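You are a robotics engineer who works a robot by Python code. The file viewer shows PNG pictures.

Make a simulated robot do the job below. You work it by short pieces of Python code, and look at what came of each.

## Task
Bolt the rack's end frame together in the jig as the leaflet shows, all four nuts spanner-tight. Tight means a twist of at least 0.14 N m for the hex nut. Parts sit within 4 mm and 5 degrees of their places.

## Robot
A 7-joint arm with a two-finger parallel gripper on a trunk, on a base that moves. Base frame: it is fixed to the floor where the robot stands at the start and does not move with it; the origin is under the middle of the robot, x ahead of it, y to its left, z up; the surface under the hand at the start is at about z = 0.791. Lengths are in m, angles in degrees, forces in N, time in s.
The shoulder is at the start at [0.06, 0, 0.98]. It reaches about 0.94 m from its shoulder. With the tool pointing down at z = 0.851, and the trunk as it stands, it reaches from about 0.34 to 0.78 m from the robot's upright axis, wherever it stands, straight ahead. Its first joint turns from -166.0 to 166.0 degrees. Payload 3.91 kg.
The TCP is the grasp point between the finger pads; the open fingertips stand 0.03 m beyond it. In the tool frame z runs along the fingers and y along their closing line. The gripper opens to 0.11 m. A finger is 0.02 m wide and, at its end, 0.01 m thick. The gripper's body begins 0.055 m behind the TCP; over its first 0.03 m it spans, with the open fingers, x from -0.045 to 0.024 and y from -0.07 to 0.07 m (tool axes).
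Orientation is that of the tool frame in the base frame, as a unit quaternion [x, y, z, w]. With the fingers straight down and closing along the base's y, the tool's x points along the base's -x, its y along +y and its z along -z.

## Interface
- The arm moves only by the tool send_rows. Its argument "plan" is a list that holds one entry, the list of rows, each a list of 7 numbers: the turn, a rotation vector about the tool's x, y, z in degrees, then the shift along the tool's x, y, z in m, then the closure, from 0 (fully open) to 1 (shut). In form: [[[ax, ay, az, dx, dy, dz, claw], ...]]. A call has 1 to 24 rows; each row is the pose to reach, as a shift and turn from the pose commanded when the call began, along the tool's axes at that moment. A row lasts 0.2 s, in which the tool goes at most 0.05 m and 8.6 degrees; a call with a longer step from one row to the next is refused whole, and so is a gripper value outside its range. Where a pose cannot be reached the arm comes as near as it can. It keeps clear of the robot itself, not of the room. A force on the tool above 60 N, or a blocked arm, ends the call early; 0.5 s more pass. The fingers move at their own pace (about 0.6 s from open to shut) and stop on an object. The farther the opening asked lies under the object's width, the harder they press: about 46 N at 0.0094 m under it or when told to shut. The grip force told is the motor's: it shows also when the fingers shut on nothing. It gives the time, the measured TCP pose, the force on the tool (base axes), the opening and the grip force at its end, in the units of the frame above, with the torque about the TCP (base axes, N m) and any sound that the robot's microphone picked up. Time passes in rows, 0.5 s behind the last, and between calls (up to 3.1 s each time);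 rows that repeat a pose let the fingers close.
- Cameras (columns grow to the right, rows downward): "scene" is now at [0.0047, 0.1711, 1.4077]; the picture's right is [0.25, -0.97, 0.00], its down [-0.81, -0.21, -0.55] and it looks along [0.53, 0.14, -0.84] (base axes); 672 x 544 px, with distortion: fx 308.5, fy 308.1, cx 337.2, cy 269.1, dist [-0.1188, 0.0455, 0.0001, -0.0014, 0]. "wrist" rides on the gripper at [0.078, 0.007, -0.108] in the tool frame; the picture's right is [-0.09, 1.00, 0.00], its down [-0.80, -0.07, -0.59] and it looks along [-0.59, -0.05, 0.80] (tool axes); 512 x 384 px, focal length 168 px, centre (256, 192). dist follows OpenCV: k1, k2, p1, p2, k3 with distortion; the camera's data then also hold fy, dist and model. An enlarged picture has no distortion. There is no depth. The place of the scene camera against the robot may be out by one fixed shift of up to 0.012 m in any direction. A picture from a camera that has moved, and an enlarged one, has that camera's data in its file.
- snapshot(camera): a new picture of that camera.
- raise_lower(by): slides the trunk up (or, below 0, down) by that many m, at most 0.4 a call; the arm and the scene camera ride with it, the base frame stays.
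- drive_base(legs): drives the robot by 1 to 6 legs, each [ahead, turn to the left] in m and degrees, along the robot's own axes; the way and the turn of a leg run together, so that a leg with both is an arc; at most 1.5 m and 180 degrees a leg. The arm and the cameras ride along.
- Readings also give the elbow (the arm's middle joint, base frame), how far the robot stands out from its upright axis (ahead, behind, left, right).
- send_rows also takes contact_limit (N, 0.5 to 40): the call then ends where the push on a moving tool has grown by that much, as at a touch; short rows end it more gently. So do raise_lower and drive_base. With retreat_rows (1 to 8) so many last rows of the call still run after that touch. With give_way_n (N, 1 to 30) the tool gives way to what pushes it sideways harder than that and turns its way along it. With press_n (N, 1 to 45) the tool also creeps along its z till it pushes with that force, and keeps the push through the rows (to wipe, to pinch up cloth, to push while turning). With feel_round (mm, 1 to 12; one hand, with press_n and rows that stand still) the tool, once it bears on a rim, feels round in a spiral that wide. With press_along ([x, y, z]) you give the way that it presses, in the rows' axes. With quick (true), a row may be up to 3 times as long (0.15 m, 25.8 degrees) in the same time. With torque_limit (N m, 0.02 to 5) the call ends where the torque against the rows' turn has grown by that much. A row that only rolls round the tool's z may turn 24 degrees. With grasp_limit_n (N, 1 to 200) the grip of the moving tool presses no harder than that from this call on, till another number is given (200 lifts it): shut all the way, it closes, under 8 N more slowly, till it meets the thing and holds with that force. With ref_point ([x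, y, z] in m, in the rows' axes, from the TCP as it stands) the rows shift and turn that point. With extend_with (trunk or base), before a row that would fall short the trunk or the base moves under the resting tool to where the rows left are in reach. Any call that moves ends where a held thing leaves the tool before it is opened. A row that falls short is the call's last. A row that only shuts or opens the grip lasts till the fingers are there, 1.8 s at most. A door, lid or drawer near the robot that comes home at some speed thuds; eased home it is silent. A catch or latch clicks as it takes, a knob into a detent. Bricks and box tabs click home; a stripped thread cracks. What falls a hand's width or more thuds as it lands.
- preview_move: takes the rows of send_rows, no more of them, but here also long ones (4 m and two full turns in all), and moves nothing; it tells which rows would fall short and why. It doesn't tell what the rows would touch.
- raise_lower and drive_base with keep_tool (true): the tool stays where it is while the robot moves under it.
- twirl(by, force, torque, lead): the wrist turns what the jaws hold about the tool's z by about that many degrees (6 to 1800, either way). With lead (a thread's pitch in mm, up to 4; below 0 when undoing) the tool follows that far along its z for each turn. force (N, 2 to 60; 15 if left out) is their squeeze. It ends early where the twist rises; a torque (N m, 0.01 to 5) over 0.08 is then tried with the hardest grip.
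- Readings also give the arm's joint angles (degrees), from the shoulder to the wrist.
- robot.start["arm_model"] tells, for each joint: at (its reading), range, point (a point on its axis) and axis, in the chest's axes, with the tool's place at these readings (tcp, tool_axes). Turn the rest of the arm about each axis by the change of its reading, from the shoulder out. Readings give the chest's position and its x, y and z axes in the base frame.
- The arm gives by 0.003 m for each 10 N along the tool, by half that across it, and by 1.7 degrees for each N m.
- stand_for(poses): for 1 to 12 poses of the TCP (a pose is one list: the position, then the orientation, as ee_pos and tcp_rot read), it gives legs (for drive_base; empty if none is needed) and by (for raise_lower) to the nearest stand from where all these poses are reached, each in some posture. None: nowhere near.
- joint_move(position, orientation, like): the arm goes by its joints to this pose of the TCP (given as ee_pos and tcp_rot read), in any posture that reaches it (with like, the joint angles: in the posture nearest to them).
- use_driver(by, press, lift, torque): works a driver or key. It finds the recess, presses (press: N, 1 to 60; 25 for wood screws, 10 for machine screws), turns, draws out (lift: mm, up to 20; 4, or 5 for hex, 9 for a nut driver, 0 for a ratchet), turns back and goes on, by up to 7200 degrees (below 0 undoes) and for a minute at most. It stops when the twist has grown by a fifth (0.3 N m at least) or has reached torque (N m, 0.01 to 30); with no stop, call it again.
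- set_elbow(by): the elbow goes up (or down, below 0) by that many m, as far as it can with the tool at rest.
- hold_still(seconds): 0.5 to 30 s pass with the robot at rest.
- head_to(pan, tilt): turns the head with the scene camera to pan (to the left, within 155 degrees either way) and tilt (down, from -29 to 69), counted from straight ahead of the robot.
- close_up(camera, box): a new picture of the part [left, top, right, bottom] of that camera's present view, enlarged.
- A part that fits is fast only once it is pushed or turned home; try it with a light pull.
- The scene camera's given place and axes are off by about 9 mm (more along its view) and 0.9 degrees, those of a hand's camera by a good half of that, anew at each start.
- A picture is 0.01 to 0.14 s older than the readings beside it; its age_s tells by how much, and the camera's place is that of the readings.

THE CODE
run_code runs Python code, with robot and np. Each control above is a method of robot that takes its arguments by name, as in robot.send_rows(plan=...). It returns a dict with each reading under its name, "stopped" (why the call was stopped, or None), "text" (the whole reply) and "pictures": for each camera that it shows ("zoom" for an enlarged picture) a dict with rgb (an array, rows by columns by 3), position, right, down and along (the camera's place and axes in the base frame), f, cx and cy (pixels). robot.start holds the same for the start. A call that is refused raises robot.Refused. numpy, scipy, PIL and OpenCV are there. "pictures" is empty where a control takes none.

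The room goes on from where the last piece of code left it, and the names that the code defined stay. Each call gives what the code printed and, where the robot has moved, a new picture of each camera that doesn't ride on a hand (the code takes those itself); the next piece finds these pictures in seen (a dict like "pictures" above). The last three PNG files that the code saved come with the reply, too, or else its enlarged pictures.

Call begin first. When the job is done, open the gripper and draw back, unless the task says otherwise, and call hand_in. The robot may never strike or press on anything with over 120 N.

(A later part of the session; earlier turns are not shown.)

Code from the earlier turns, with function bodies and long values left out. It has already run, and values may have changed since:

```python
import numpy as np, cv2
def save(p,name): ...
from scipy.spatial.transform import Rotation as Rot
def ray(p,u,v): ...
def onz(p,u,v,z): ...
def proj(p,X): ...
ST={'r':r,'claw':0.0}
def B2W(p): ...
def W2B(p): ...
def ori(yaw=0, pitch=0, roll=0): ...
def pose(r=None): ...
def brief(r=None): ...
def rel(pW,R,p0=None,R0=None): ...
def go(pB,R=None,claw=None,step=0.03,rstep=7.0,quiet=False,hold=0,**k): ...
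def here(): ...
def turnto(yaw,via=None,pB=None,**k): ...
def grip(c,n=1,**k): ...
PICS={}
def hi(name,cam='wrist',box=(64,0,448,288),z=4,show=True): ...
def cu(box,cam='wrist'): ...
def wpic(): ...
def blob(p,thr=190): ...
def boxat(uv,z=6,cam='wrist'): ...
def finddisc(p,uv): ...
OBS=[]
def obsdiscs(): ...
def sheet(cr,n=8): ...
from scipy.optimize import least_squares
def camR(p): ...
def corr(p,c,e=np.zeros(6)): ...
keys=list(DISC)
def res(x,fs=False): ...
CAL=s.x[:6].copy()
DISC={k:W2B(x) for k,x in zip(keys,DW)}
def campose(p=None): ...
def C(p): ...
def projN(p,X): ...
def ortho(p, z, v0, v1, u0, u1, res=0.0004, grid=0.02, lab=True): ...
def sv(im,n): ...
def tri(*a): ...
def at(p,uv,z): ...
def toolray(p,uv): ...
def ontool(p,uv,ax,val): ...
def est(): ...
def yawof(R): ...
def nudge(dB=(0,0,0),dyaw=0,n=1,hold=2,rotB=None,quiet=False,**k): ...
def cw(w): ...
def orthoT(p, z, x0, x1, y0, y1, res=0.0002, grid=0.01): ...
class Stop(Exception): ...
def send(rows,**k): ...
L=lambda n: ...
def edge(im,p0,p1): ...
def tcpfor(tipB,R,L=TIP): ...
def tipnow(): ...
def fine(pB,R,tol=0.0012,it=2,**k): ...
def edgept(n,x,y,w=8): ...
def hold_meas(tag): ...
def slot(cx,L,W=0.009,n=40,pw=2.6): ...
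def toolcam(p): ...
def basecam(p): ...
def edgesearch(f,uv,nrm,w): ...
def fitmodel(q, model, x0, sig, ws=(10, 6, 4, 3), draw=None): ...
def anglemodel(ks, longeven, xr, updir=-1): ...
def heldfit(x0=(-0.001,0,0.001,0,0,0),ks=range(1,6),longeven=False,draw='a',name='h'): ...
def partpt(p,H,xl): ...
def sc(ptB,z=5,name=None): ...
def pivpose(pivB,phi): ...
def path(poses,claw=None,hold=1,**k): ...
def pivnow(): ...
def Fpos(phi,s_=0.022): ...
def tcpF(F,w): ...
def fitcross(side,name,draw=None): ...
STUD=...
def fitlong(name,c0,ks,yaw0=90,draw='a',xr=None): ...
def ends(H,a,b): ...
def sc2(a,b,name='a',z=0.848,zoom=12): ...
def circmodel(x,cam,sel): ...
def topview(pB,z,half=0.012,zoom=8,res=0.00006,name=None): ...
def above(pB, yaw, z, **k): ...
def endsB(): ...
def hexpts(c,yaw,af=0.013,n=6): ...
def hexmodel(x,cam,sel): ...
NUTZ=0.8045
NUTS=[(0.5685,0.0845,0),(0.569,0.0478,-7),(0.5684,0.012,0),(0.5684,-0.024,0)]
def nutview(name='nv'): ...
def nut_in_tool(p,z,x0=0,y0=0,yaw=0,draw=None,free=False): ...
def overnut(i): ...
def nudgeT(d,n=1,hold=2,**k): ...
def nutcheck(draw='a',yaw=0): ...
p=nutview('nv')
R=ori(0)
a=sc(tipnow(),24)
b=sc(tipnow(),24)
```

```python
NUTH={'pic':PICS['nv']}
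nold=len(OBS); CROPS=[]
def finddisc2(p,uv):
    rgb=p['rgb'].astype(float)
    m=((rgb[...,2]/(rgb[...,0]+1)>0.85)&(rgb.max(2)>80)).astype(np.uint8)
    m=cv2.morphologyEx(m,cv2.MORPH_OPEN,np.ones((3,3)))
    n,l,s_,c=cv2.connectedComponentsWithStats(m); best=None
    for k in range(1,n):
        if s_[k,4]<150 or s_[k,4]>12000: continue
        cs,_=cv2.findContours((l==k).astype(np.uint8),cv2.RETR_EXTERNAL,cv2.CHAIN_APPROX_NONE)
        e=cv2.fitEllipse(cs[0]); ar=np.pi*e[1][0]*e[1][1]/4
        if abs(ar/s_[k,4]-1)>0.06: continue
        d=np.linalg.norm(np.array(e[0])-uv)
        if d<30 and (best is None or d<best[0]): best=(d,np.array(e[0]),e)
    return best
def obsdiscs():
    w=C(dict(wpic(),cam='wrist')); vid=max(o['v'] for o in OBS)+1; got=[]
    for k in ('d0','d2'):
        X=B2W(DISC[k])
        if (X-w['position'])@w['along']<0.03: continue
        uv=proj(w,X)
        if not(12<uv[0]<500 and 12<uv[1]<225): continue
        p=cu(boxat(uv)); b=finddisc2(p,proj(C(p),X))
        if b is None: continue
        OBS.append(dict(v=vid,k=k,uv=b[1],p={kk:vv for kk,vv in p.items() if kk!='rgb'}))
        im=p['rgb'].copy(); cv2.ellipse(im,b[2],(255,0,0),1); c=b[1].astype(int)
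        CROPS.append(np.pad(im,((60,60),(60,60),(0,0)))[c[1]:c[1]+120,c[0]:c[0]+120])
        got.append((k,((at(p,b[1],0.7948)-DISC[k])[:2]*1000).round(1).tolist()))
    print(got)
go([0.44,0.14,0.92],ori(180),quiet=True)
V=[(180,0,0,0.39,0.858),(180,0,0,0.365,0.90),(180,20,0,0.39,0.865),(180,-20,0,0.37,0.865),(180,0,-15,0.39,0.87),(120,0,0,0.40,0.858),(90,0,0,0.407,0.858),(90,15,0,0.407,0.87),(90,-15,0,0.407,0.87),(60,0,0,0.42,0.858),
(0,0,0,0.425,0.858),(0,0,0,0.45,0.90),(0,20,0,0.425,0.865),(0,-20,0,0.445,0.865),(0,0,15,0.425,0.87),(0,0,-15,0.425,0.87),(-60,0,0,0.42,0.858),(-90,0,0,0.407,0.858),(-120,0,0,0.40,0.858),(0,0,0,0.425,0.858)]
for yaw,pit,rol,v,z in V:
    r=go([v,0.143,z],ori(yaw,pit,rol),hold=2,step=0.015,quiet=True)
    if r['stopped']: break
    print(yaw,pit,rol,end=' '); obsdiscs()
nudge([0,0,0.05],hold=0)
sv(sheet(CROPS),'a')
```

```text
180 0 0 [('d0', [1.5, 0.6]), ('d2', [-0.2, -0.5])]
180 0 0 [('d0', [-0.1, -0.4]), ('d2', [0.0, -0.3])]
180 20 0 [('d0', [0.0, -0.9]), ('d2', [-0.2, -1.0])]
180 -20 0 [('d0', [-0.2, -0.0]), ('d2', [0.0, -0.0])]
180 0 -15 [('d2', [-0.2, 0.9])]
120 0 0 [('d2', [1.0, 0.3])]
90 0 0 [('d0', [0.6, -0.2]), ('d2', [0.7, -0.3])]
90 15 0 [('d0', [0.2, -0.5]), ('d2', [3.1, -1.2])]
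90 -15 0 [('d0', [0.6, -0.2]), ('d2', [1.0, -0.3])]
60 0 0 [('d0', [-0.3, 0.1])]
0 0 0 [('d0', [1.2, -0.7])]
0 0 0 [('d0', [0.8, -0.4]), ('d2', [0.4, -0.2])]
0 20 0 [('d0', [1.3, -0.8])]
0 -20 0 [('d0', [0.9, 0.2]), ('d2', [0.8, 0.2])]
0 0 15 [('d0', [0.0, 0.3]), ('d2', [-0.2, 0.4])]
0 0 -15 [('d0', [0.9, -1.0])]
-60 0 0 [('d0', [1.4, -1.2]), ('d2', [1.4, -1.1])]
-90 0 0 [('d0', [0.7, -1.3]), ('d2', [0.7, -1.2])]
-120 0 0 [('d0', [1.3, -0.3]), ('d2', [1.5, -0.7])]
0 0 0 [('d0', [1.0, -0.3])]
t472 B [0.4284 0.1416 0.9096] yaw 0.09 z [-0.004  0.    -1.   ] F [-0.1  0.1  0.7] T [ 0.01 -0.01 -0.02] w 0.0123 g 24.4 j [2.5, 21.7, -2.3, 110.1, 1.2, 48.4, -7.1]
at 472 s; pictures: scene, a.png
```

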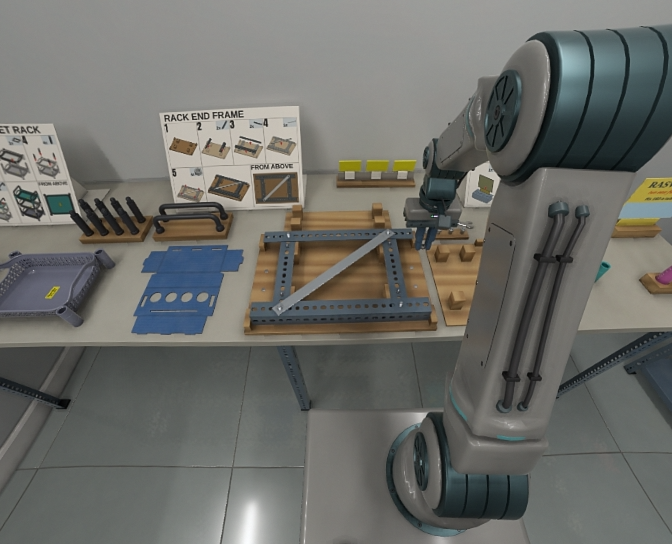

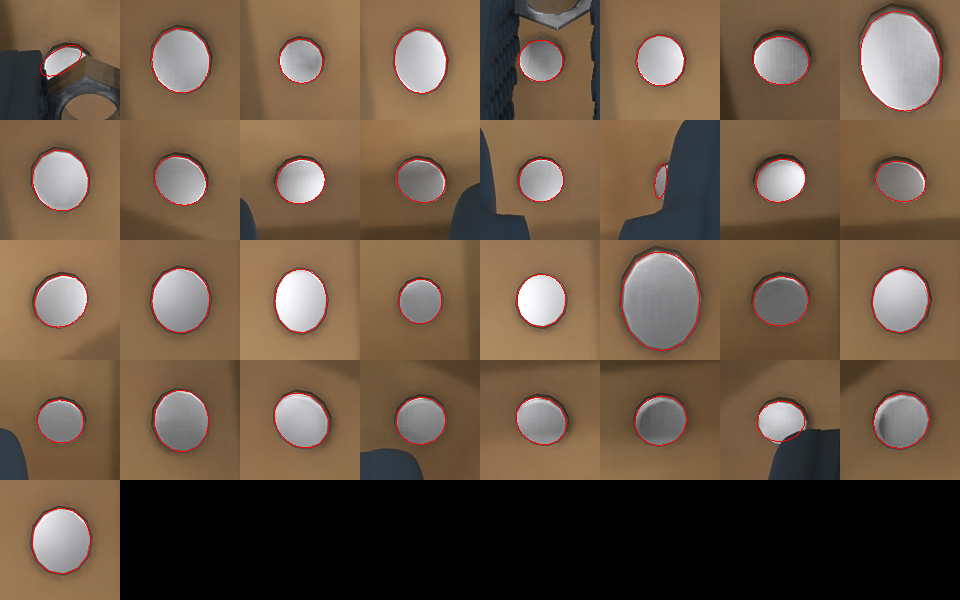

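```python
OBS=[o for i,o in enumerate(OBS) if i-nold not in (0,13,30)]
vs=sorted(set(o['v'] for o in OBS))
for o in OBS: o['v']=vs.index(o['v'])
nv=len(vs)
def res(x,fs=False):
    c=x[:6]; P=x[7:19].reshape(4,3); E=x[19:].reshape(nv,6); out=[]
    for o in OBS:
        q=corr(o['p'],c,E[o['v']]); q['f']=q['f']*(1+x[6])
        out+=list((proj(q,B2W(P[keys.index(o['k'])]))-o['uv'])/0.6)
    out+=list((E/np.array([.0005]*3+[.0006]*3)).ravel())
    out+=list(c/np.array([.005]*3+[.01]*3))+[x[6]/(0.02 if fs else 1e-5)]
    return np.array(out)
x0=np.r_[CAL,0,np.array([DISC[k] for k in keys]).ravel(),np.zeros(6*nv)]
for fs in (True,False):
    s=least_squares(res,x0,args=(fs,),x_scale=0.001)
    cov=np.linalg.inv(s.jac.T@s.jac); sd=np.sqrt(np.diag(cov))
    print('cost',s.cost,'n',2*len(OBS))
    print('c mm',(s.x[:3]*1000).round(2),(sd[:3]*1000).round(2),'deg',np.degrees(s.x[3:6]).round(3),np.degrees(sd[3:6]).round(3),'f',s.x[6],sd[6])
    print(s.x[7:19].reshape(4,3).round(4))
    E=s.x[19:].reshape(nv,6); print('E rms',E.std(0))
seenv={}
for o in OBS: seenv[o['v']]=o['p']
T=np.array([Rot.from_quat(p['q']).inv().apply(p['position']-p['tcp']) for p in seenv.values()]); print(T.mean(0),T.std(0))
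D=np.array([p['tcp']-campose(p)[0] for p in seenv.values()]); print('regress E on (tcp-cam)',[(E[:,i]@D[:,i]/(D[:,i]@D[:,i])).round(2) for i in range(3)])
CALOLD=CAL.copy(); CALNEW=s.x[:6].copy(); DNEW=s.x[7:19].reshape(4,3)
for c in (CALOLD,CALNEW):
    CAL=c
    for z in (0.020,0.022,0.024):
        P=[ontool('g',uv,2,z) for uv in [(485,316),(26,354)]]
        print(z,'nut',ontool(NUTH['pic'],(234,281),2,z),'spacing',np.linalg.norm(P[0]-P[1])/3)
    print(tri(('nu1',(706,480)),('nu3',(711,215)),('g',(485,316))),tri(('nu1',(268,519)),('nu3',(304,252)),('g',(26,354))))
    print('tips',[ontool('t2',uv,1,y) for uv,y in [((738,633),.055),((731,697),.055),((252,673),-.055),((274,738),-.055)]])
```

```text
cost 39.204606701968046 n 138
c mm [ 4.38 -1.23 -2.25] [0.18 0.42 0.55] deg [-0.273 -0.007  0.097] [0.076 0.042 0.044] f 0.003001815938859805 0.0018898249922911353
[[0.3771 0.1509 0.7933]
 [0.3767 0.5306 0.7935]
 [0.4372 0.1509 0.7932]
 [0.4366 0.5306 0.7935]]
E rms [0.00043284 0.00039326 0.0002858  0.00018943 0.00013229 0.00019101]
cost 40.46718967113367 n 138
c mm [ 4.35 -1.08 -1.66] [0.18 0.41 0.41] deg [-0.26   0.002  0.092] [0.076 0.042 0.044] f 8.42254174894888e-08 9.999860558862741e-06
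[[0.3772 0.1509 0.7936]
 [0.3767 0.5306 0.7937]
 [0.4372 0.1509 0.7934]
 [0.4366 0.5306 0.7936]]
E rms [0.00044537 0.00040004 0.00029795 0.00018873 0.00013243 0.00019661]
[ 0.07778118  0.0069181  -0.10856291] [0.00079912 0.00088803 0.00083061]
regress E on (tcp-cam) [np.float64(0.42), np.float64(0.2), np.float64(0.2)]
0.02 nut [0.0013 0.0003 0.02  ] spacing 0.03603358001765699
0.022 nut [0.0001 0.0001 0.022 ] spacing 0.036566909753066215
0.024 nut [-0.0011 -0.      0.024 ] spacing 0.03713370735897807
(array([0.5687, 0.0859, 0.8047]), [0.3, 0.46, 0.17]) (array([ 0.569 , -0.0241,  0.8047]), [0.52, 0.56, 0.08])
tips [array([0.0105, 0.055 , 0.0249]), array([-0.0054,  0.055 ,  0.0245]), array([ 0.0094, -0.055 ,  0.0274]), array([-0.0083, -0.055 ,  0.0266])]
0.02 nut [0.0024 0.0004 0.02  ] spacing 0.035767054983912534
0.022 nut [0.0013 0.0002 0.022 ] spacing 0.036333883787879204
0.024 nut [0.0001 0.     0.024 ] spacing 0.0368672091581545
(array([0.5682, 0.0858, 0.8039]), [0.28, 0.54, 0.28]) (array([ 0.5685, -0.0239,  0.8041]), [0.44, 0.53, 0.1])
tips [array([0.0111, 0.055 , 0.026 ]), array([-0.0049,  0.055 ,  0.0255]), array([ 0.0099, -0.055 ,  0.0282]), array([-0.0078, -0.055 ,  0.0274])]
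at 472 s; pictures: none, as the robot has not moved
```

```python
CAL=CALNEW; TIP=0.030; TN=np.array([0.07778,0.00692,-0.10855])
DISC={k:x for k,x in zip(keys,DNEW)}
STZ=0.8488; NUTZ=0.8038
def ringfind(im,res,radii,maxoff):
    f=cv2.GaussianBlur(im.astype(np.float32),(0,0),0.00012/res)
    gx=cv2.Sobel(f,cv2.CV_32F,1,0); gy=cv2.Sobel(f,cv2.CV_32F,0,1)
    H,W=im.shape[:2]; m=int(maxoff/res); ys,xs=np.mgrid[H//2-m:H//2+m+1,W//2-m:W//2+m+1].astype(np.float32)
    S=np.zeros(xs.shape)
    for r_ in radii:
        for t in np.linspace(0,2*np.pi,48,endpoint=False):
            c,s_=np.cos(t),np.sin(t); X=xs+np.float32(r_/res*c); Y=ys+np.float32(r_/res*s_)
            g=cv2.remap(gx,X,Y,cv2.INTER_LINEAR)*c+cv2.remap(gy,X,Y,cv2.INTER_LINEAR)*s_
            S+=np.sqrt(np.linalg.norm(g,axis=2))
    j,i=np.unravel_index(np.argmax(S),S.shape); return xs[j,i],ys[j,i]
def findtop(c,z,r_=0.00295,maxoff=0.003,half=0.011):
    res_=0.00006; p,im=topview(c,z,half=half,res=res_)
    raw=ortho(p,z,c[0]-half,c[0]+half,c[1]-half,c[1]+half,res=res_,grid=0)
    x,y=ringfind(raw,res_,[r_],maxoff)
    cv2.circle(im,(int(x),int(y)),int(r_/res_),(255,0,0),1)
    X=np.array([c[0]+half-y*res_,c[1]+half-x*res_,z])
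    # the same point against the averaged pose
    q=C(p); Xt=q['tR'].inv().apply(B2W(X)-q['tp']); e,R=est()
    return e+W2B(R.apply(Xt)),Xt,im[:360,:360]
ims=[];M=[]
for yaw in (0,90):
    above(STUD['FR'],yaw,0.90,hold=2,quiet=True) if yaw==0 else (go([*STUD['FR'],0.91],ori(45),quiet=True),above(STUD['FR'],yaw,0.90,hold=2,quiet=True))
    X,Xt,im=findtop(STUD['FR'],STZ); print(X.round(4),Xt.round(4)); ims.append(im); M.append(X)
STUD['FR']=np.mean(M,0)[:2]
NOFF=np.array([0.0014,0.0002,0.029])
def nuttarget(k,R,gap): return np.r_[STUD[k],STZ+gap]-W2B(R.apply(NOFF))
R=ori(170)
go(nuttarget('FR',R,0.024),R,hold=2)
X,Xt,im=findtop(STUD['FR'],STZ); print(X.round(4),Xt.round(4)); ims.append(im)
sv(np.hstack(ims),'a')
```

```text
[0.5222 0.2066 0.8488] [0.079  0.0083 0.0499]
[0.5223 0.2069 0.8487] [0.0788 0.0117 0.0519]
t481 B [0.5184 0.2088 0.9013] yaw 170.23 z [ 0.003  0.004 -1.   ] F [ 0.   0.2 -0.2] T [0.   0.01 0.  ] w 0.0123 g 24.1 j [22.7, 38.7, 38.6, 91.8, -27.1, 59.0, -147.9] 
[0.5217 0.2079 0.8482] [0.0039 0.0002 0.0537]
at 481 s; pictures: scene, a.png
```

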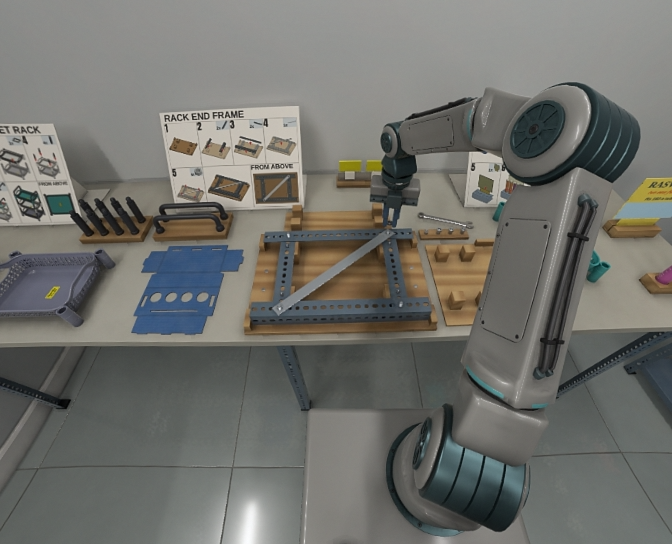

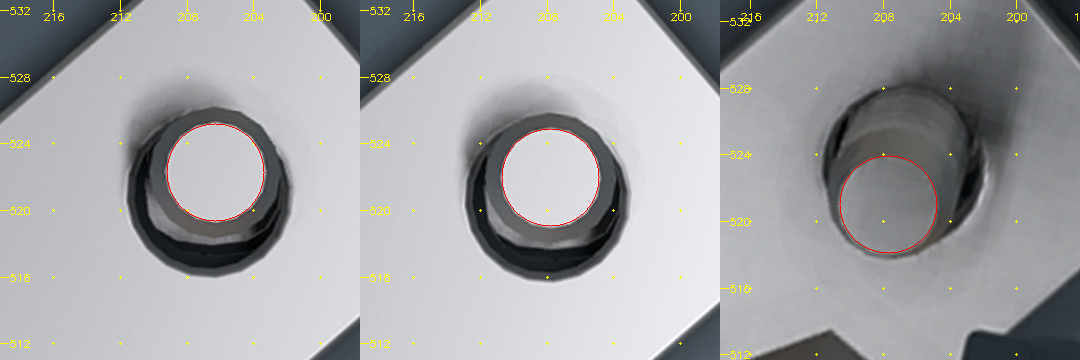

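```python
STUD['FR']=np.array([0.5221,0.2071])
d=nuttarget('FR',R,0.003)-est()[0]
nudge(d,n=8,hold=2,contact_limit=3)
def nuterr(k):
    e,R_=est(); c=e+W2B(R_.apply(NOFF)); print('nut-stud mm',((c-np.r_[STUD[k],STZ])*1000).round(1)); return c
nuterr('FR')
def look(k,name='a',z=None):
    a=nutview()['rgb']; b=sc(np.r_[STUD[k],z or STZ],24)['rgb']
    s_=robot.snapshot(camera='scene')['pictures']['scene']
    sv(np.hstack([a,b[100:484,80:592]]),name)
look('FR')
```

```text
t483 B [0.5219 0.207  0.8805] yaw 170.12 z [ 0.001  0.004 -1.   ] F [-0.3 -0.4 -0.5] T [-0.01  0.01 -0.01] w 0.0123 g 24.8 j [22.0, 40.8, 37.6, 91.9, -28.3, 57.1, -147.2] 
nut-stud mm [ 1.4 -0.6  3.1]
at 483 s; pictures: scene, a.png
```

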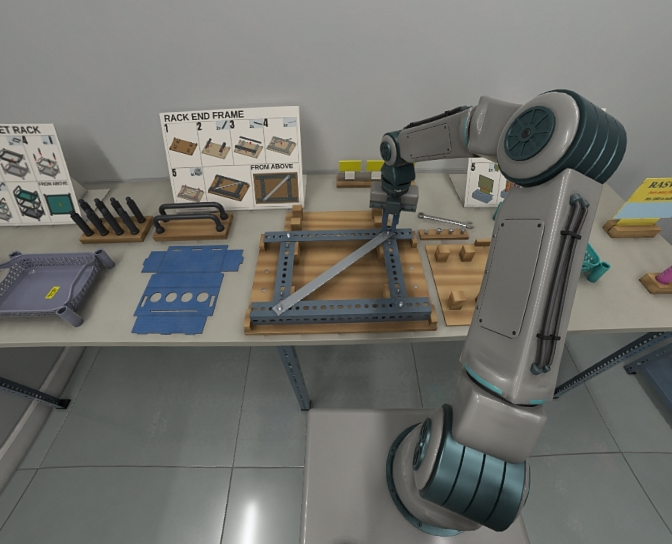

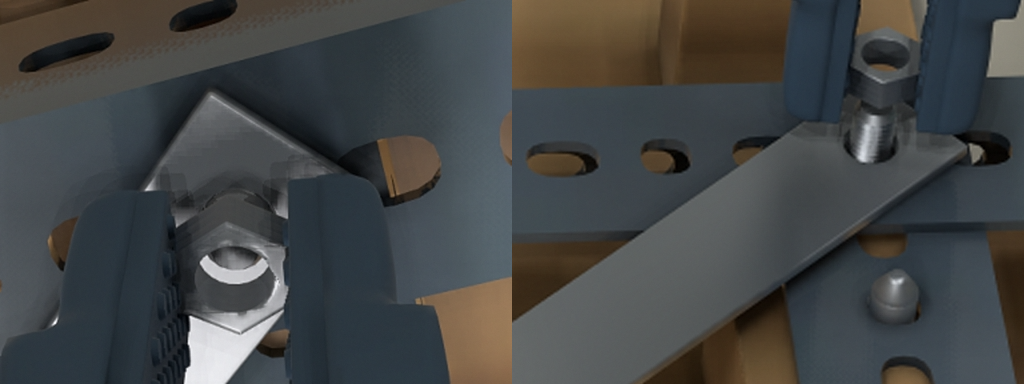

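```python
e,R_=est(); zt=e[2]-STZ
print(zt,'stud top -x edge',ontool('nv',(237,270),2,zt),'chamfer',ontool('nv',(238,284),2,zt+0.001),'bore bottom rim',ontool('nv',(238,284),2,0.029))
print('nut corners',[ontool('nv',uv,2,0.0225) for uv in [(229,225),(241,334)]])
print('top bore',[ontool('nv',uv,2,0.0225) for uv in [(234,246),(238,315)]])
nudge([-0.0012,0.0005,-0.001],n=2,hold=2,contact_limit=3)
nuterr('FR'); look('FR')
```

```text
0.032067315004934205 stud top -x edge [-0.0033 -0.0001  0.0321] chamfer [-0.0059 -0.0003  0.0331] bore bottom rim [-0.0035  0.      0.029 ]
nut corners [array([0.0081, 0.0004, 0.0225]), array([-0.0064,  0.0002,  0.0225])]
top bore [array([0.0054, 0.0006, 0.0225]), array([-0.0037,  0.0001,  0.0225])]
t484 B [0.5202 0.206  0.8807] yaw 170.12 z [ 0.     0.002 -1.   ] F [0.3 0.2 0.1] T [-0.    0.05  0.  ] w 0.0123 g 24.3 j [22.1, 40.7, 37.5, 92.4, -28.3, 56.7, -147.0] 
nut-stud mm [-1.1 -1.2  2.7]
at 484 s; pictures: scene, a.png
```

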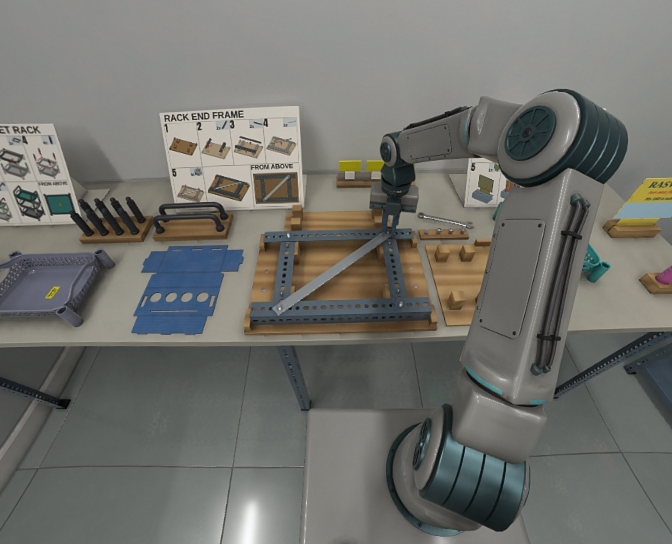

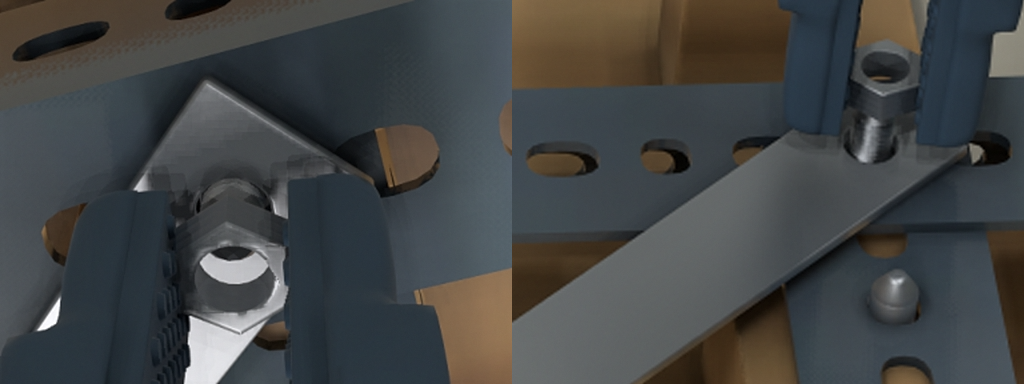

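```python
NOFF=np.array([0.0010,0.0002,0.029])
r=nudgeT([0,-0.0004,0.006],n=12,hold=2,contact_limit=3)
nuterr('FR'); ST['r']=robot.hold_still(seconds=1); print(ST['r']['text']); look('FR')
```

```text
t487 B [0.5207 0.207  0.8749] yaw 170.12 z [ 0.001  0.004 -1.   ] F [-0.1  0.5  0.4] T [0.02 0.05 0.01] w 0.0123 g 24.6 j [21.8, 41.1, 37.3, 92.6, -28.6, 56.2, -146.7] 
nut-stud mm [-0.9  0.1 -3.3]
time_s: 488.1
ee_pos: [0.4804, 0.2885, 0.875]
tcp_rot: [1.0, -0.005, 0.0, -0.001]
ft_force: [-0.9, -0.6, 0.6]
mean force: [-0.22, -0.19, 0.01]
ft_torque: [-0.01, 0.0, -0.03]
gripper_width: 0.0123
grip_force: 24.8
joint angles: [21.8, 41.1, 37.3, 92.5, -28.6, 56.2, -146.7]
elbow: [0.2081, 0.1384, 1.2461]
trunk travel left (down, up): [-0.425, 0.185]
robot x, y, heading: [-0.1178, 0.1731, 7.6]
stands out: [0.712, 0.256, 0.258, 0.258]
chest position: [-0.1202, 0.1749, 0.9803]
chest axes: [[0.991, 0.1341, -0.0001], [-0.1341, 0.991, 0.0], [0.0, 0.0, 1.0]]
head pan, tilt: [0.0, 50.0]
at 488 s; pictures: scene, a.png
```

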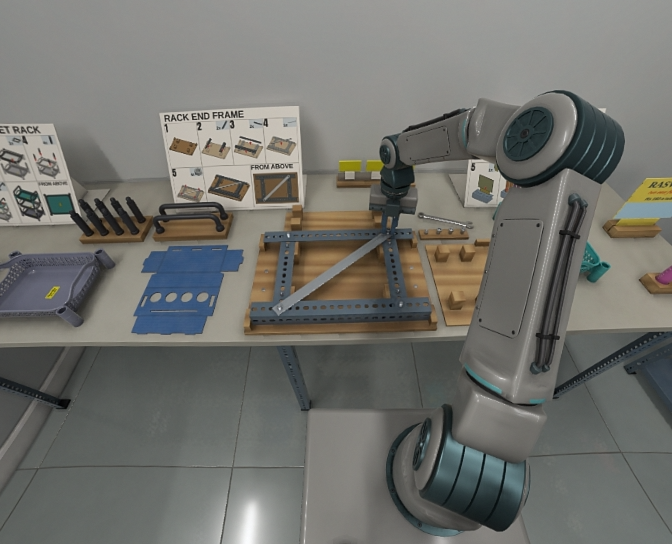

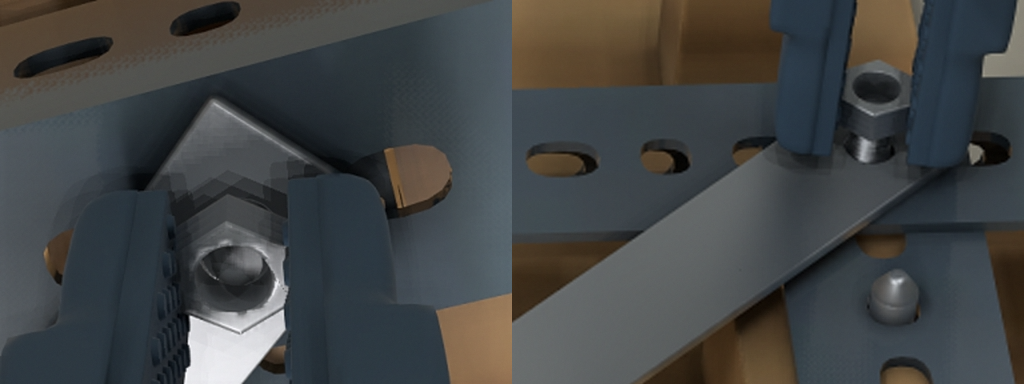

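```python
r=nudgeT([0,0,0.004],n=10,hold=2,contact_limit=3)
nuterr('FR'); ST['r']=robot.hold_still(seconds=1); brief(); print(ST['r'].get('mean force')); look('FR')
```

```text
t489 B [0.521  0.2071 0.8721] yaw 170.12 z [ 0.     0.002 -1.   ] F [-0.5  0.1  0.3] T [ 0.01 -0.    0.02] w 0.0123 g 24.2 j [21.8, 41.2, 37.2, 92.6, -28.7, 56.0, -146.7] STOP: stopped in row 3: the force on the tool changed by as much as was asked; the commanded pose now lies on the row's line, as far along as the tool got
nut-stud mm [-1.3  0.1 -4.9]
t490 B [0.521  0.2071 0.8721] yaw 170.12 z [ 0.     0.002 -1.   ] F [-0.7 -0.7 -1. ] T [-0.01  0.02 -0.02] w 0.0123 g 24.8 j [21.8, 41.2, 37.2, 92.6, -28.7, 56.0, -146.7] 
[-1.19, -0.57, -0.27]
at 490 s; pictures: scene, a.png
```

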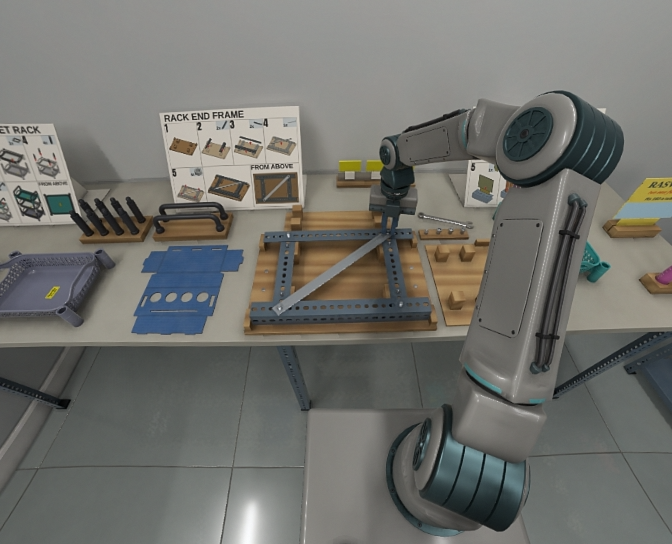

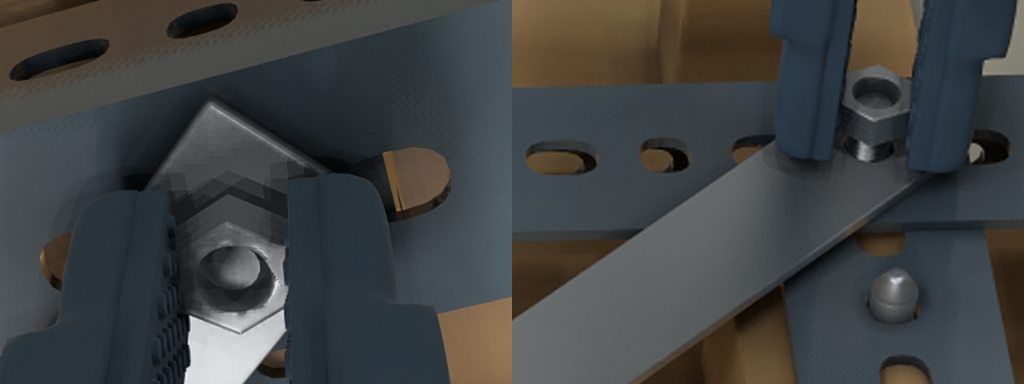

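```python
def spin(deg,step=8,lead=0,ref=None,**k):
    n=int(np.ceil(abs(deg)/step))
    rows=[[0,0,deg*i/n,0,0,lead*1e-3*deg/360*i/n,ST['claw']] for i in range(1,n+1)]
    if ref is not None: k['ref_point']=[float(x) for x in ref]
    r=send(rows,**k); brief(); return r
r=spin(160,ref=[0.001,0.0002,0],press_n=3,torque_limit=0.12)
print(r['text']); nuterr('FR'); look('FR')
```

```text
t495 B [0.5237 0.2075 0.872 ] yaw 10.39 z [ 0.004  0.006 -1.   ] F [2.4 0.  2.5] T [-0.03 -0.1   0.  ] w 0.0123 g 24.1 j [-3.5, 36.2, -0.1, 92.1, 0.5, 51.6, -8.9] 
time_s: 494.6
ee_pos: [0.4832, 0.2895, 0.872]
tcp_rot: [-0.171, 0.985, 0.003, 0.002]
ft_force: [2.4, 0.4, 2.5]
ft_torque: [-0.01, -0.1, 0.0]
gripper_width: 0.0123
grip_force: 24.1
joint angles: [-3.5, 36.2, -0.1, 92.1, 0.5, 51.6, -8.9]
elbow: [0.1887, 0.2323, 1.2665]
joints allow a turn about the tool's z of: [220.0, -210.0]
trunk travel left (down, up): [-0.425, 0.185]
robot x, y, heading: [-0.1178, 0.1731, 7.6]
stands out: [0.66, 0.256, 0.258, 0.258]
chest position: [-0.1202, 0.175, 0.9803]
chest axes: [[0.991, 0.1339, -0.0001], [-0.1339, 0.991, -0.0001], [0.0001, 0.0001, 1.0]]
head pan, tilt: [0.0, 50.0]
nut-stud mm [ 0.8  0.6 -5.3]
at 495 s; pictures: scene, a.png
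```

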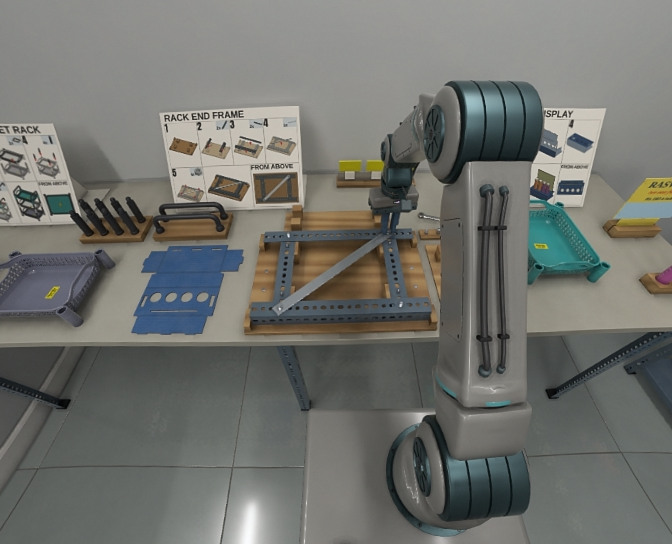

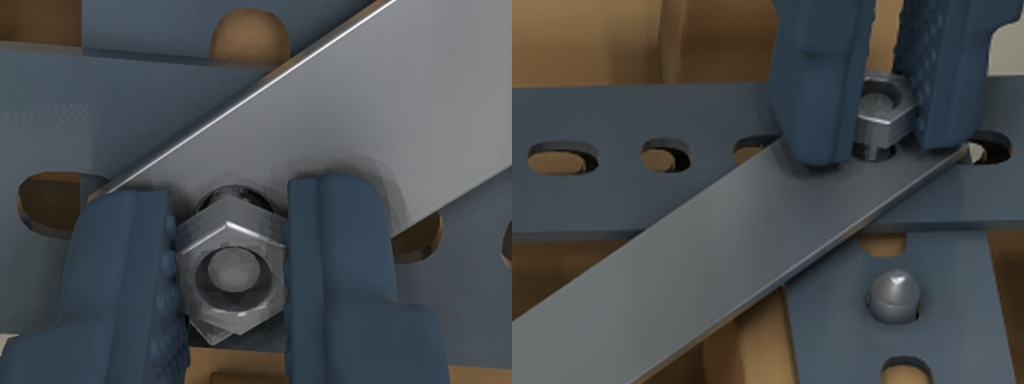

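```python
r=spin(160,ref=[0.001,0.0002,0],press_n=3,torque_limit=0.12)
nuterr('FR')
r=nudge([0,0,0.003],n=6,hold=3,contact_limit=3); print(r.get('mean force'))
nuterr('FR'); look('FR')
```

```text
t499 B [0.5189 0.2073 0.8715] yaw -149.79 z [ 0.005 -0.003 -1.   ] F [ 0.6 -1.6  4.1] T [0.   0.   0.01] w 0.0123 g 24.3 j [-29.3, 41.4, -37.8, 92.9, 29.2, 55.7, 129.9] 
nut-stud mm [-2.6  0.4 -6.3]
t500 B [0.5189 0.2077 0.8715] yaw -149.58 z [ 0.002  0.    -1.   ] F [ 0.7 -0.7  0.1] T [ 0.01  0.02 -0.01] w 0.0123 g 24.2 j [-29.2, 41.3, -37.7, 92.9, 29.2, 55.8, 129.6] STOP: stopped in row 5: the force on the tool changed by as much as was asked; the commanded pose now lies on the row's line, as far along as the tool got
None
nut-stud mm [-2.6  0.9 -6.3]
at 500 s; pictures: scene, a.png
```

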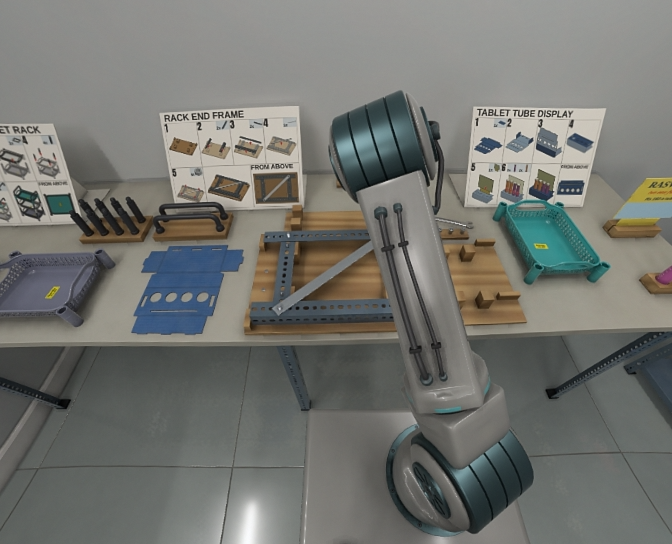

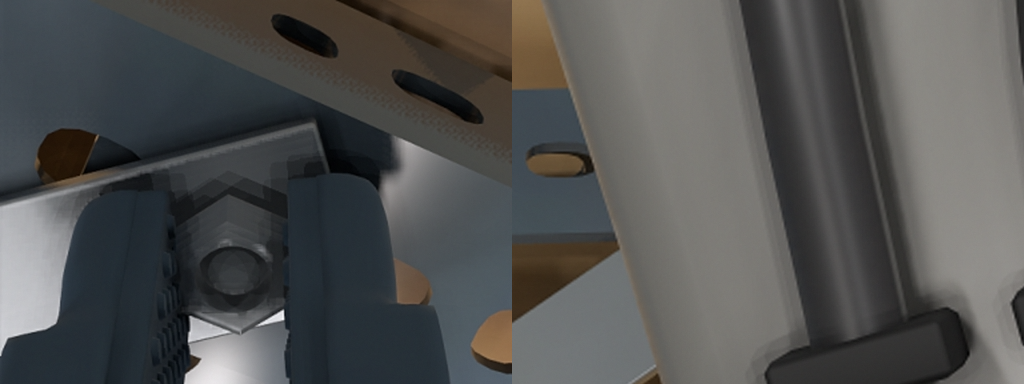

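```python
NYAW={'FR':yawof(est()[1])}
grip(cw(0.024),n=3)
nudge([0,0,0.012],n=3,hold=0,quiet=True)
go([0.5218,0.2073,0.885],ori(-60),quiet=True)
R=ori(NYAW['FR']+180); go([0.5218,0.2073,0.883],R,hold=1,quiet=True)
go([0.5218,0.2073,0.876],R,step=0.003,hold=2,contact_limit=3)
X,Xt,im=findtop(STUD['FR'],STZ); print(X.round(4),Xt.round(4),est()[0].round(4))
sv(im,'b'); look('FR')
```

```text
t501 B [0.519  0.2078 0.8714] yaw -149.58 z [ 0.002  0.    -1.   ] F [ 0.6 -0.4 -0.4] T [ 0.    0.01 -0.01] w 0.0243 g 0.1 j [-29.2, 41.4, -37.7, 92.9, 29.2, 55.8, 129.7] 
t510 B [0.522  0.2052 0.8769] yaw 30.31 z [-0.002 -0.002 -1.   ] F [-0.1  0.4 -0.3] T [0.   0.   0.02] w 0.0243 g 0.1 j [-0.2, 36.0, 4.5, 91.8, -3.4, 52.4, -25.9] 
[0.5206 0.207  0.8495] [0.0013 0.0021 0.0266] [0.5228 0.2059 0.8762]
at 510 s; pictures: scene, b.png, a.png
```

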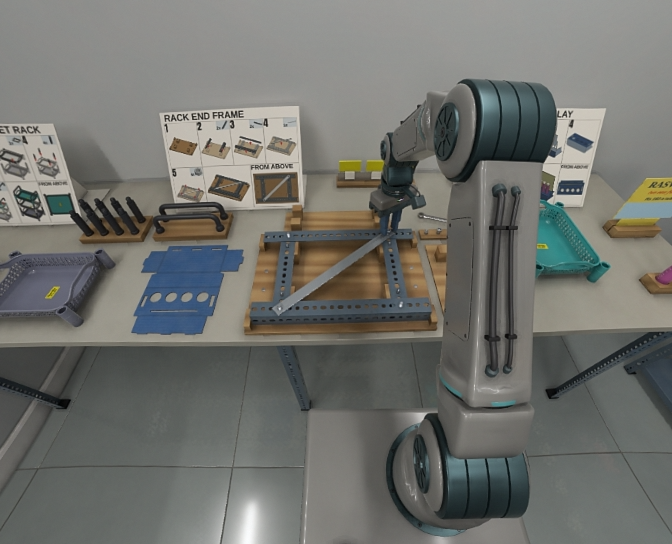

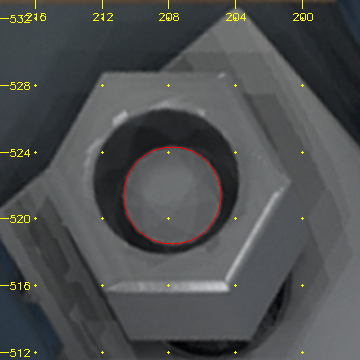

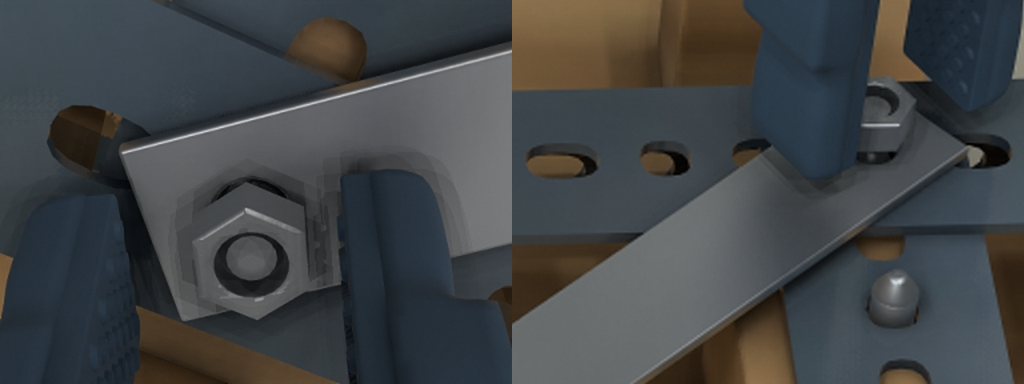

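```python
nudgeT([0.0009,0.0019,0.0005],n=2,hold=2)
X,Xt,im=findtop(STUD['FR'],STZ); print(X.round(4),Xt.round(4),est()[0].round(4))
r=robot.twirl(by=360,force=15,torque=0.05,lead=1.25); ST['r']=r; print(r['text']); brief()
look('FR')
```

```text
t510 B [0.521  0.2091 0.8762] yaw 30.31 z [ 0.  0. -1.] F [ 0.6 -1.2  0.3] T [-0.   -0.03  0.02] w 0.0243 g 0.1 j [-0.4, 35.9, 4.6, 92.1, -3.4, 52.2, -25.8] 
[0.5199 0.2081 0.8494] [0.0012 0.0002 0.0263] [0.5211 0.2085 0.8756]
time_s: 527.9
ee_pos: [0.4801, 0.2908, 0.8742]
tcp_rot: [0.942, 0.335, 0.0, -0.002]
ft_force: [0.9, -0.3, -0.6]
mean force: [-0.03, 0.1, 0.12]
ft_torque: [0.01, -0.02, 0.02]
gripper_width: 0.0212
grip_force: 0.1
joint angles: [-28.1, 41.0, -36.3, 92.3, 28.2, 56.3, 131.0]
elbow: [0.1722, 0.3236, 1.2487]
trunk travel left (down, up): [-0.425, 0.185]
robot x, y, heading: [-0.1178, 0.1731, 7.6]
stands out: [0.707, 0.256, 0.258, 0.258]
chest position: [-0.1202, 0.175, 0.9803]
chest axes: [[0.991, 0.1341, -0.0001], [-0.1341, 0.991, -0.0001], [0.0001, 0.0001, 1.0]]
head pan, tilt: [0.0, 50.0]
fingers rolled: 360.0
strokes: 3
t528 B [0.5208 0.2093 0.8742] yaw -150.16 z [-0.001  0.004 -1.   ] F [ 0.8 -0.4 -0.6] T [ 0.01 -0.02  0.02] w 0.0212 g 0.1 j [-28.1, 41.0, -36.3, 92.3, 28.2, 56.3, 131.0]
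at 528 s; pictures: scene, a.png
```

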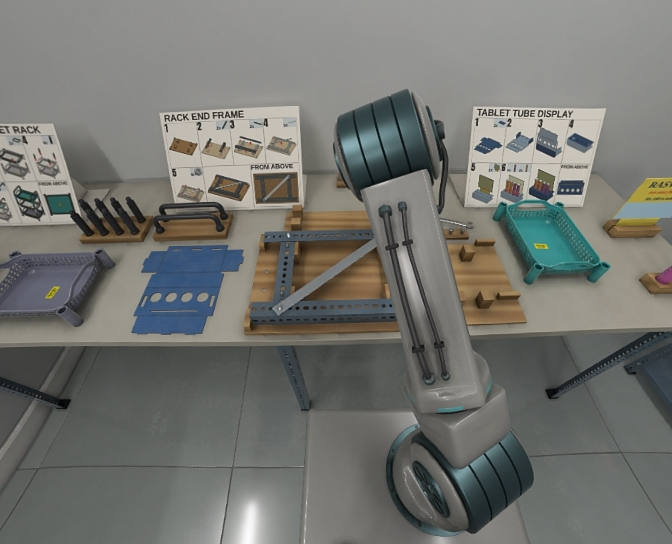

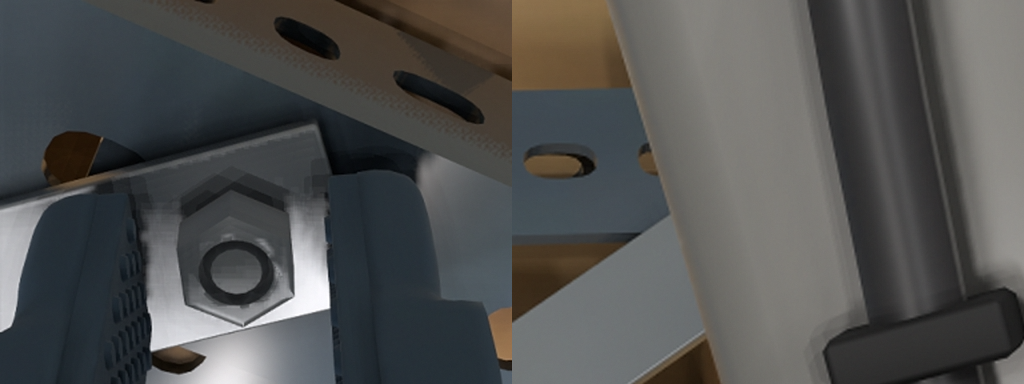

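```python
def twirl(by,**k):
    r=robot.twirl(by=by,**k); ST['r']=r; ST['claw']=cw(r['gripper_width'])
    print({a:b for a,b in r.items() if a not in ('text','pictures','time_s','ee_pos','tcp_rot','ft_force','ft_torque','gripper_width','grip_force','joint angles','elbow','trunk travel left (down, up)','robot x, y, heading','stands out','chest position','chest axes','head pan, tilt')}); brief(); return r
r=twirl(1080,force=15,torque=0.05,lead=1.25); print(r['text'][-300:])
look('FR')
```

```text
{'stopped': 'the twist at the wrist rose to the torque asked for', 'mean force': [0.22, -0.19, 0.13], 'fingers rolled': 710.0, 'strokes': 6}
t577 B [0.5217 0.208  0.8725] yaw -116.31 z [-0.     0.013 -1.   ] F [-0.2 -0.7 -0.6] T [-0.01  0.01  0.01] w 0.0212 g 0.1 j [-21.3, 38.5, -26.0, 92.5, 20.8, 53.8, 102.5] STOP: the twist at the wrist rose to the torque asked for
731, 7.6]
stands out: [0.672, 0.256, 0.258, 0.258]
chest position: [-0.1202, 0.175, 0.9803]
chest axes: [[0.991, 0.134, -0.0001], [-0.134, 0.991, -0.0001], [0.0001, 0.0001, 1.0]]
head pan, tilt: [0.0, 50.0]
fingers rolled: 710.0
strokes: 6
stopped: the twist at the wrist rose to the torque asked for
at 577 s; pictures: scene, a.png
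```

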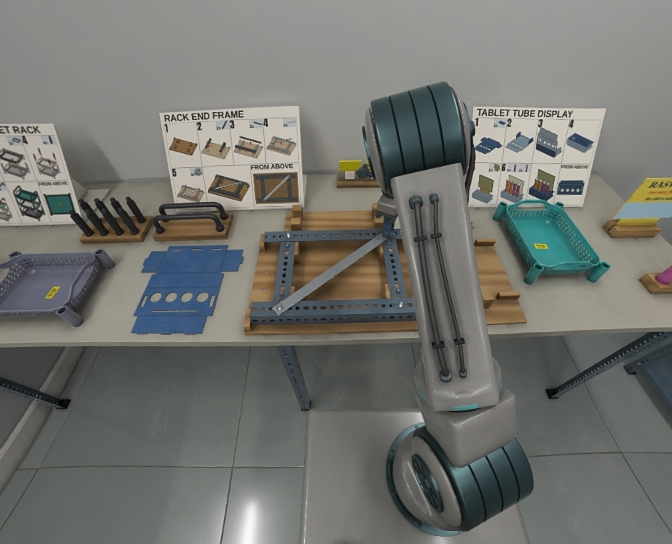

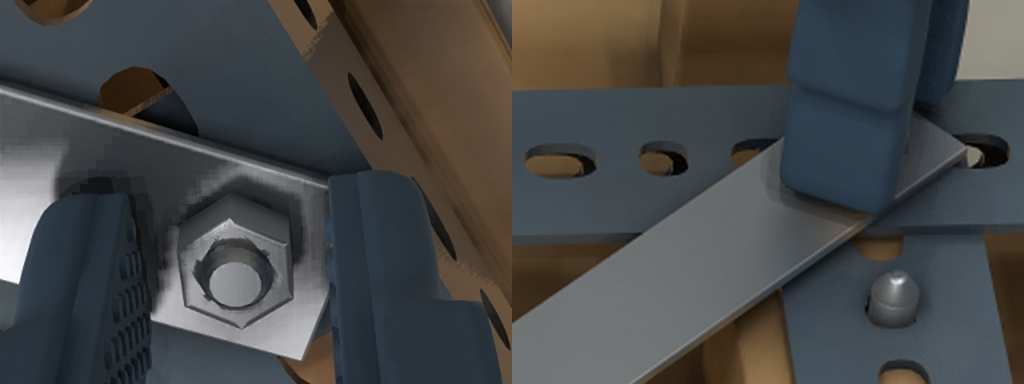

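```python
nudge([0,0,0.04],n=4,hold=0)
go([0.54,0.16,0.92],ori(-30),quiet=True)
go([0.569,0.0478,0.89],ori(-7),claw=cw(0.024),quiet=True)
b=sc(np.r_[STUD['FR'],0.845],24,'b')
def hexfind(p,z,half=0.013,yaw0=0,maxoff=0.004,yawr=12,tool=True,c=(0,0),af=0.0129):
    # brute-force hexagon + bore search in a rectified view (tool frame)
    res_=0.0001; q=toolcam(p) if tool else basecam(p)
    xs=c[0]+np.arange(-half,half,res_); ys=c[1]+np.arange(-half,half,res_); Y,X=np.meshgrid(ys,xs)
    mx,my=projN(q,np.stack([X,Y,np.full_like(X,z)],-1))
    im=cv2.remap(q['rgb'],mx.astype(np.float32),my.astype(np.float32),cv2.INTER_CUBIC,borderMode=cv2.BORDER_REPLICATE)
    f=cv2.GaussianBlur(im.astype(np.float32),(0,0),1.3); gx=cv2.Sobel(f,cv2.CV_32F,0,1); gy=cv2.Sobel(f,cv2.CV_32F,1,0)
    m=int(maxoff/res_); n0=int(half/res_); I,J=np.mgrid[n0-m:n0+m+1,n0-m:n0+m+1].astype(np.float32)
    def score(P,N):
        S=0
        for a,b in zip(P,N):
            ii=I+np.float32(a[0]/res_); jj=J+np.float32(a[1]/res_)
            g=cv2.remap(gx,jj,ii,cv2.INTER_LINEAR)*b[0]+cv2.remap(gy,jj,ii,cv2.INTER_LINEAR)*b[1]
            S=S+np.sqrt(np.linalg.norm(g,axis=2))
        return S
    t=np.linspace(0,2*np.pi,30,endpoint=False); N=np.c_[np.cos(t),np.sin(t)]
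    S0=score(N*0.0043,N); best=None
    for yaw in np.arange(yaw0-yawr,yaw0+yawr+0.1,1.0):
        P,Nn=hexpts([0,0,0],yaw,af,n=8); S=score(P,Nn)+0.6*S0; k=np.unravel_index(np.argmax(S),S.shape)
        if best is None or S[k]>best[0]: best=(S[k],yaw,I[k],J[k])
    _,yaw,i,j=best; x=np.array([c[0]-half+i*res_,c[1]-half+j*res_,z])
    out=p['rgb'].copy(); P,_=hexpts(x,yaw,af)
    for u in np.stack(projN(q,P),1): cv2.circle(out,(int(round(u[0])),int(round(u[1]))),1,(255,0,0),-1)
    return x,yaw,out
def nutcheck(draw='a'):
    p=nutview(); e=est()[0]; x,yaw,im=hexfind(p,e[2]-NUTZ); print('nut in tool',x.round(4),yaw); sv(im,draw); return x,yaw
def overnut(i):
    v,u,yaw=NUTS[i]; R=ori(yaw)
    go([v,u,0.87],R,claw=cw(0.024),hold=0,quiet=True)
    go([v,u,NUTZ+0.033],R,step=0.008,hold=2)
    return nutcheck()
NUTS=[(0.5682,0.0858,0),(0.5688,0.0478,-7),(0.5684,0.0125,0),(0.5684,-0.024,0)]
x,yaw=overnut(1)
```

```text
t578 B [0.5222 0.2088 0.9133] yaw -116.31 z [-0.     0.013 -1.   ] F [ 0.6 -0.3  0. ] T [-0.01  0.01  0.  ] w 0.0212 g 0.1 j [-22.1, 35.6, -27.3, 90.3, 19.1, 58.6, 103.9] 
t585 B [0.5684 0.0492 0.8359] yaw -7.25 z [ 0.001  0.004 -1.   ] F [-0.6 -0.   0.9] T [-0.02  0.    0.  ] w 0.0244 g 0.0 j [10.0, 47.5, -2.8, 77.2, 2.8, 55.4, -7.9] 
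nut in tool [-0.0018 -0.0014  0.032 ] 0.0
at 585 s; pictures: scene, b.png, a.png
```

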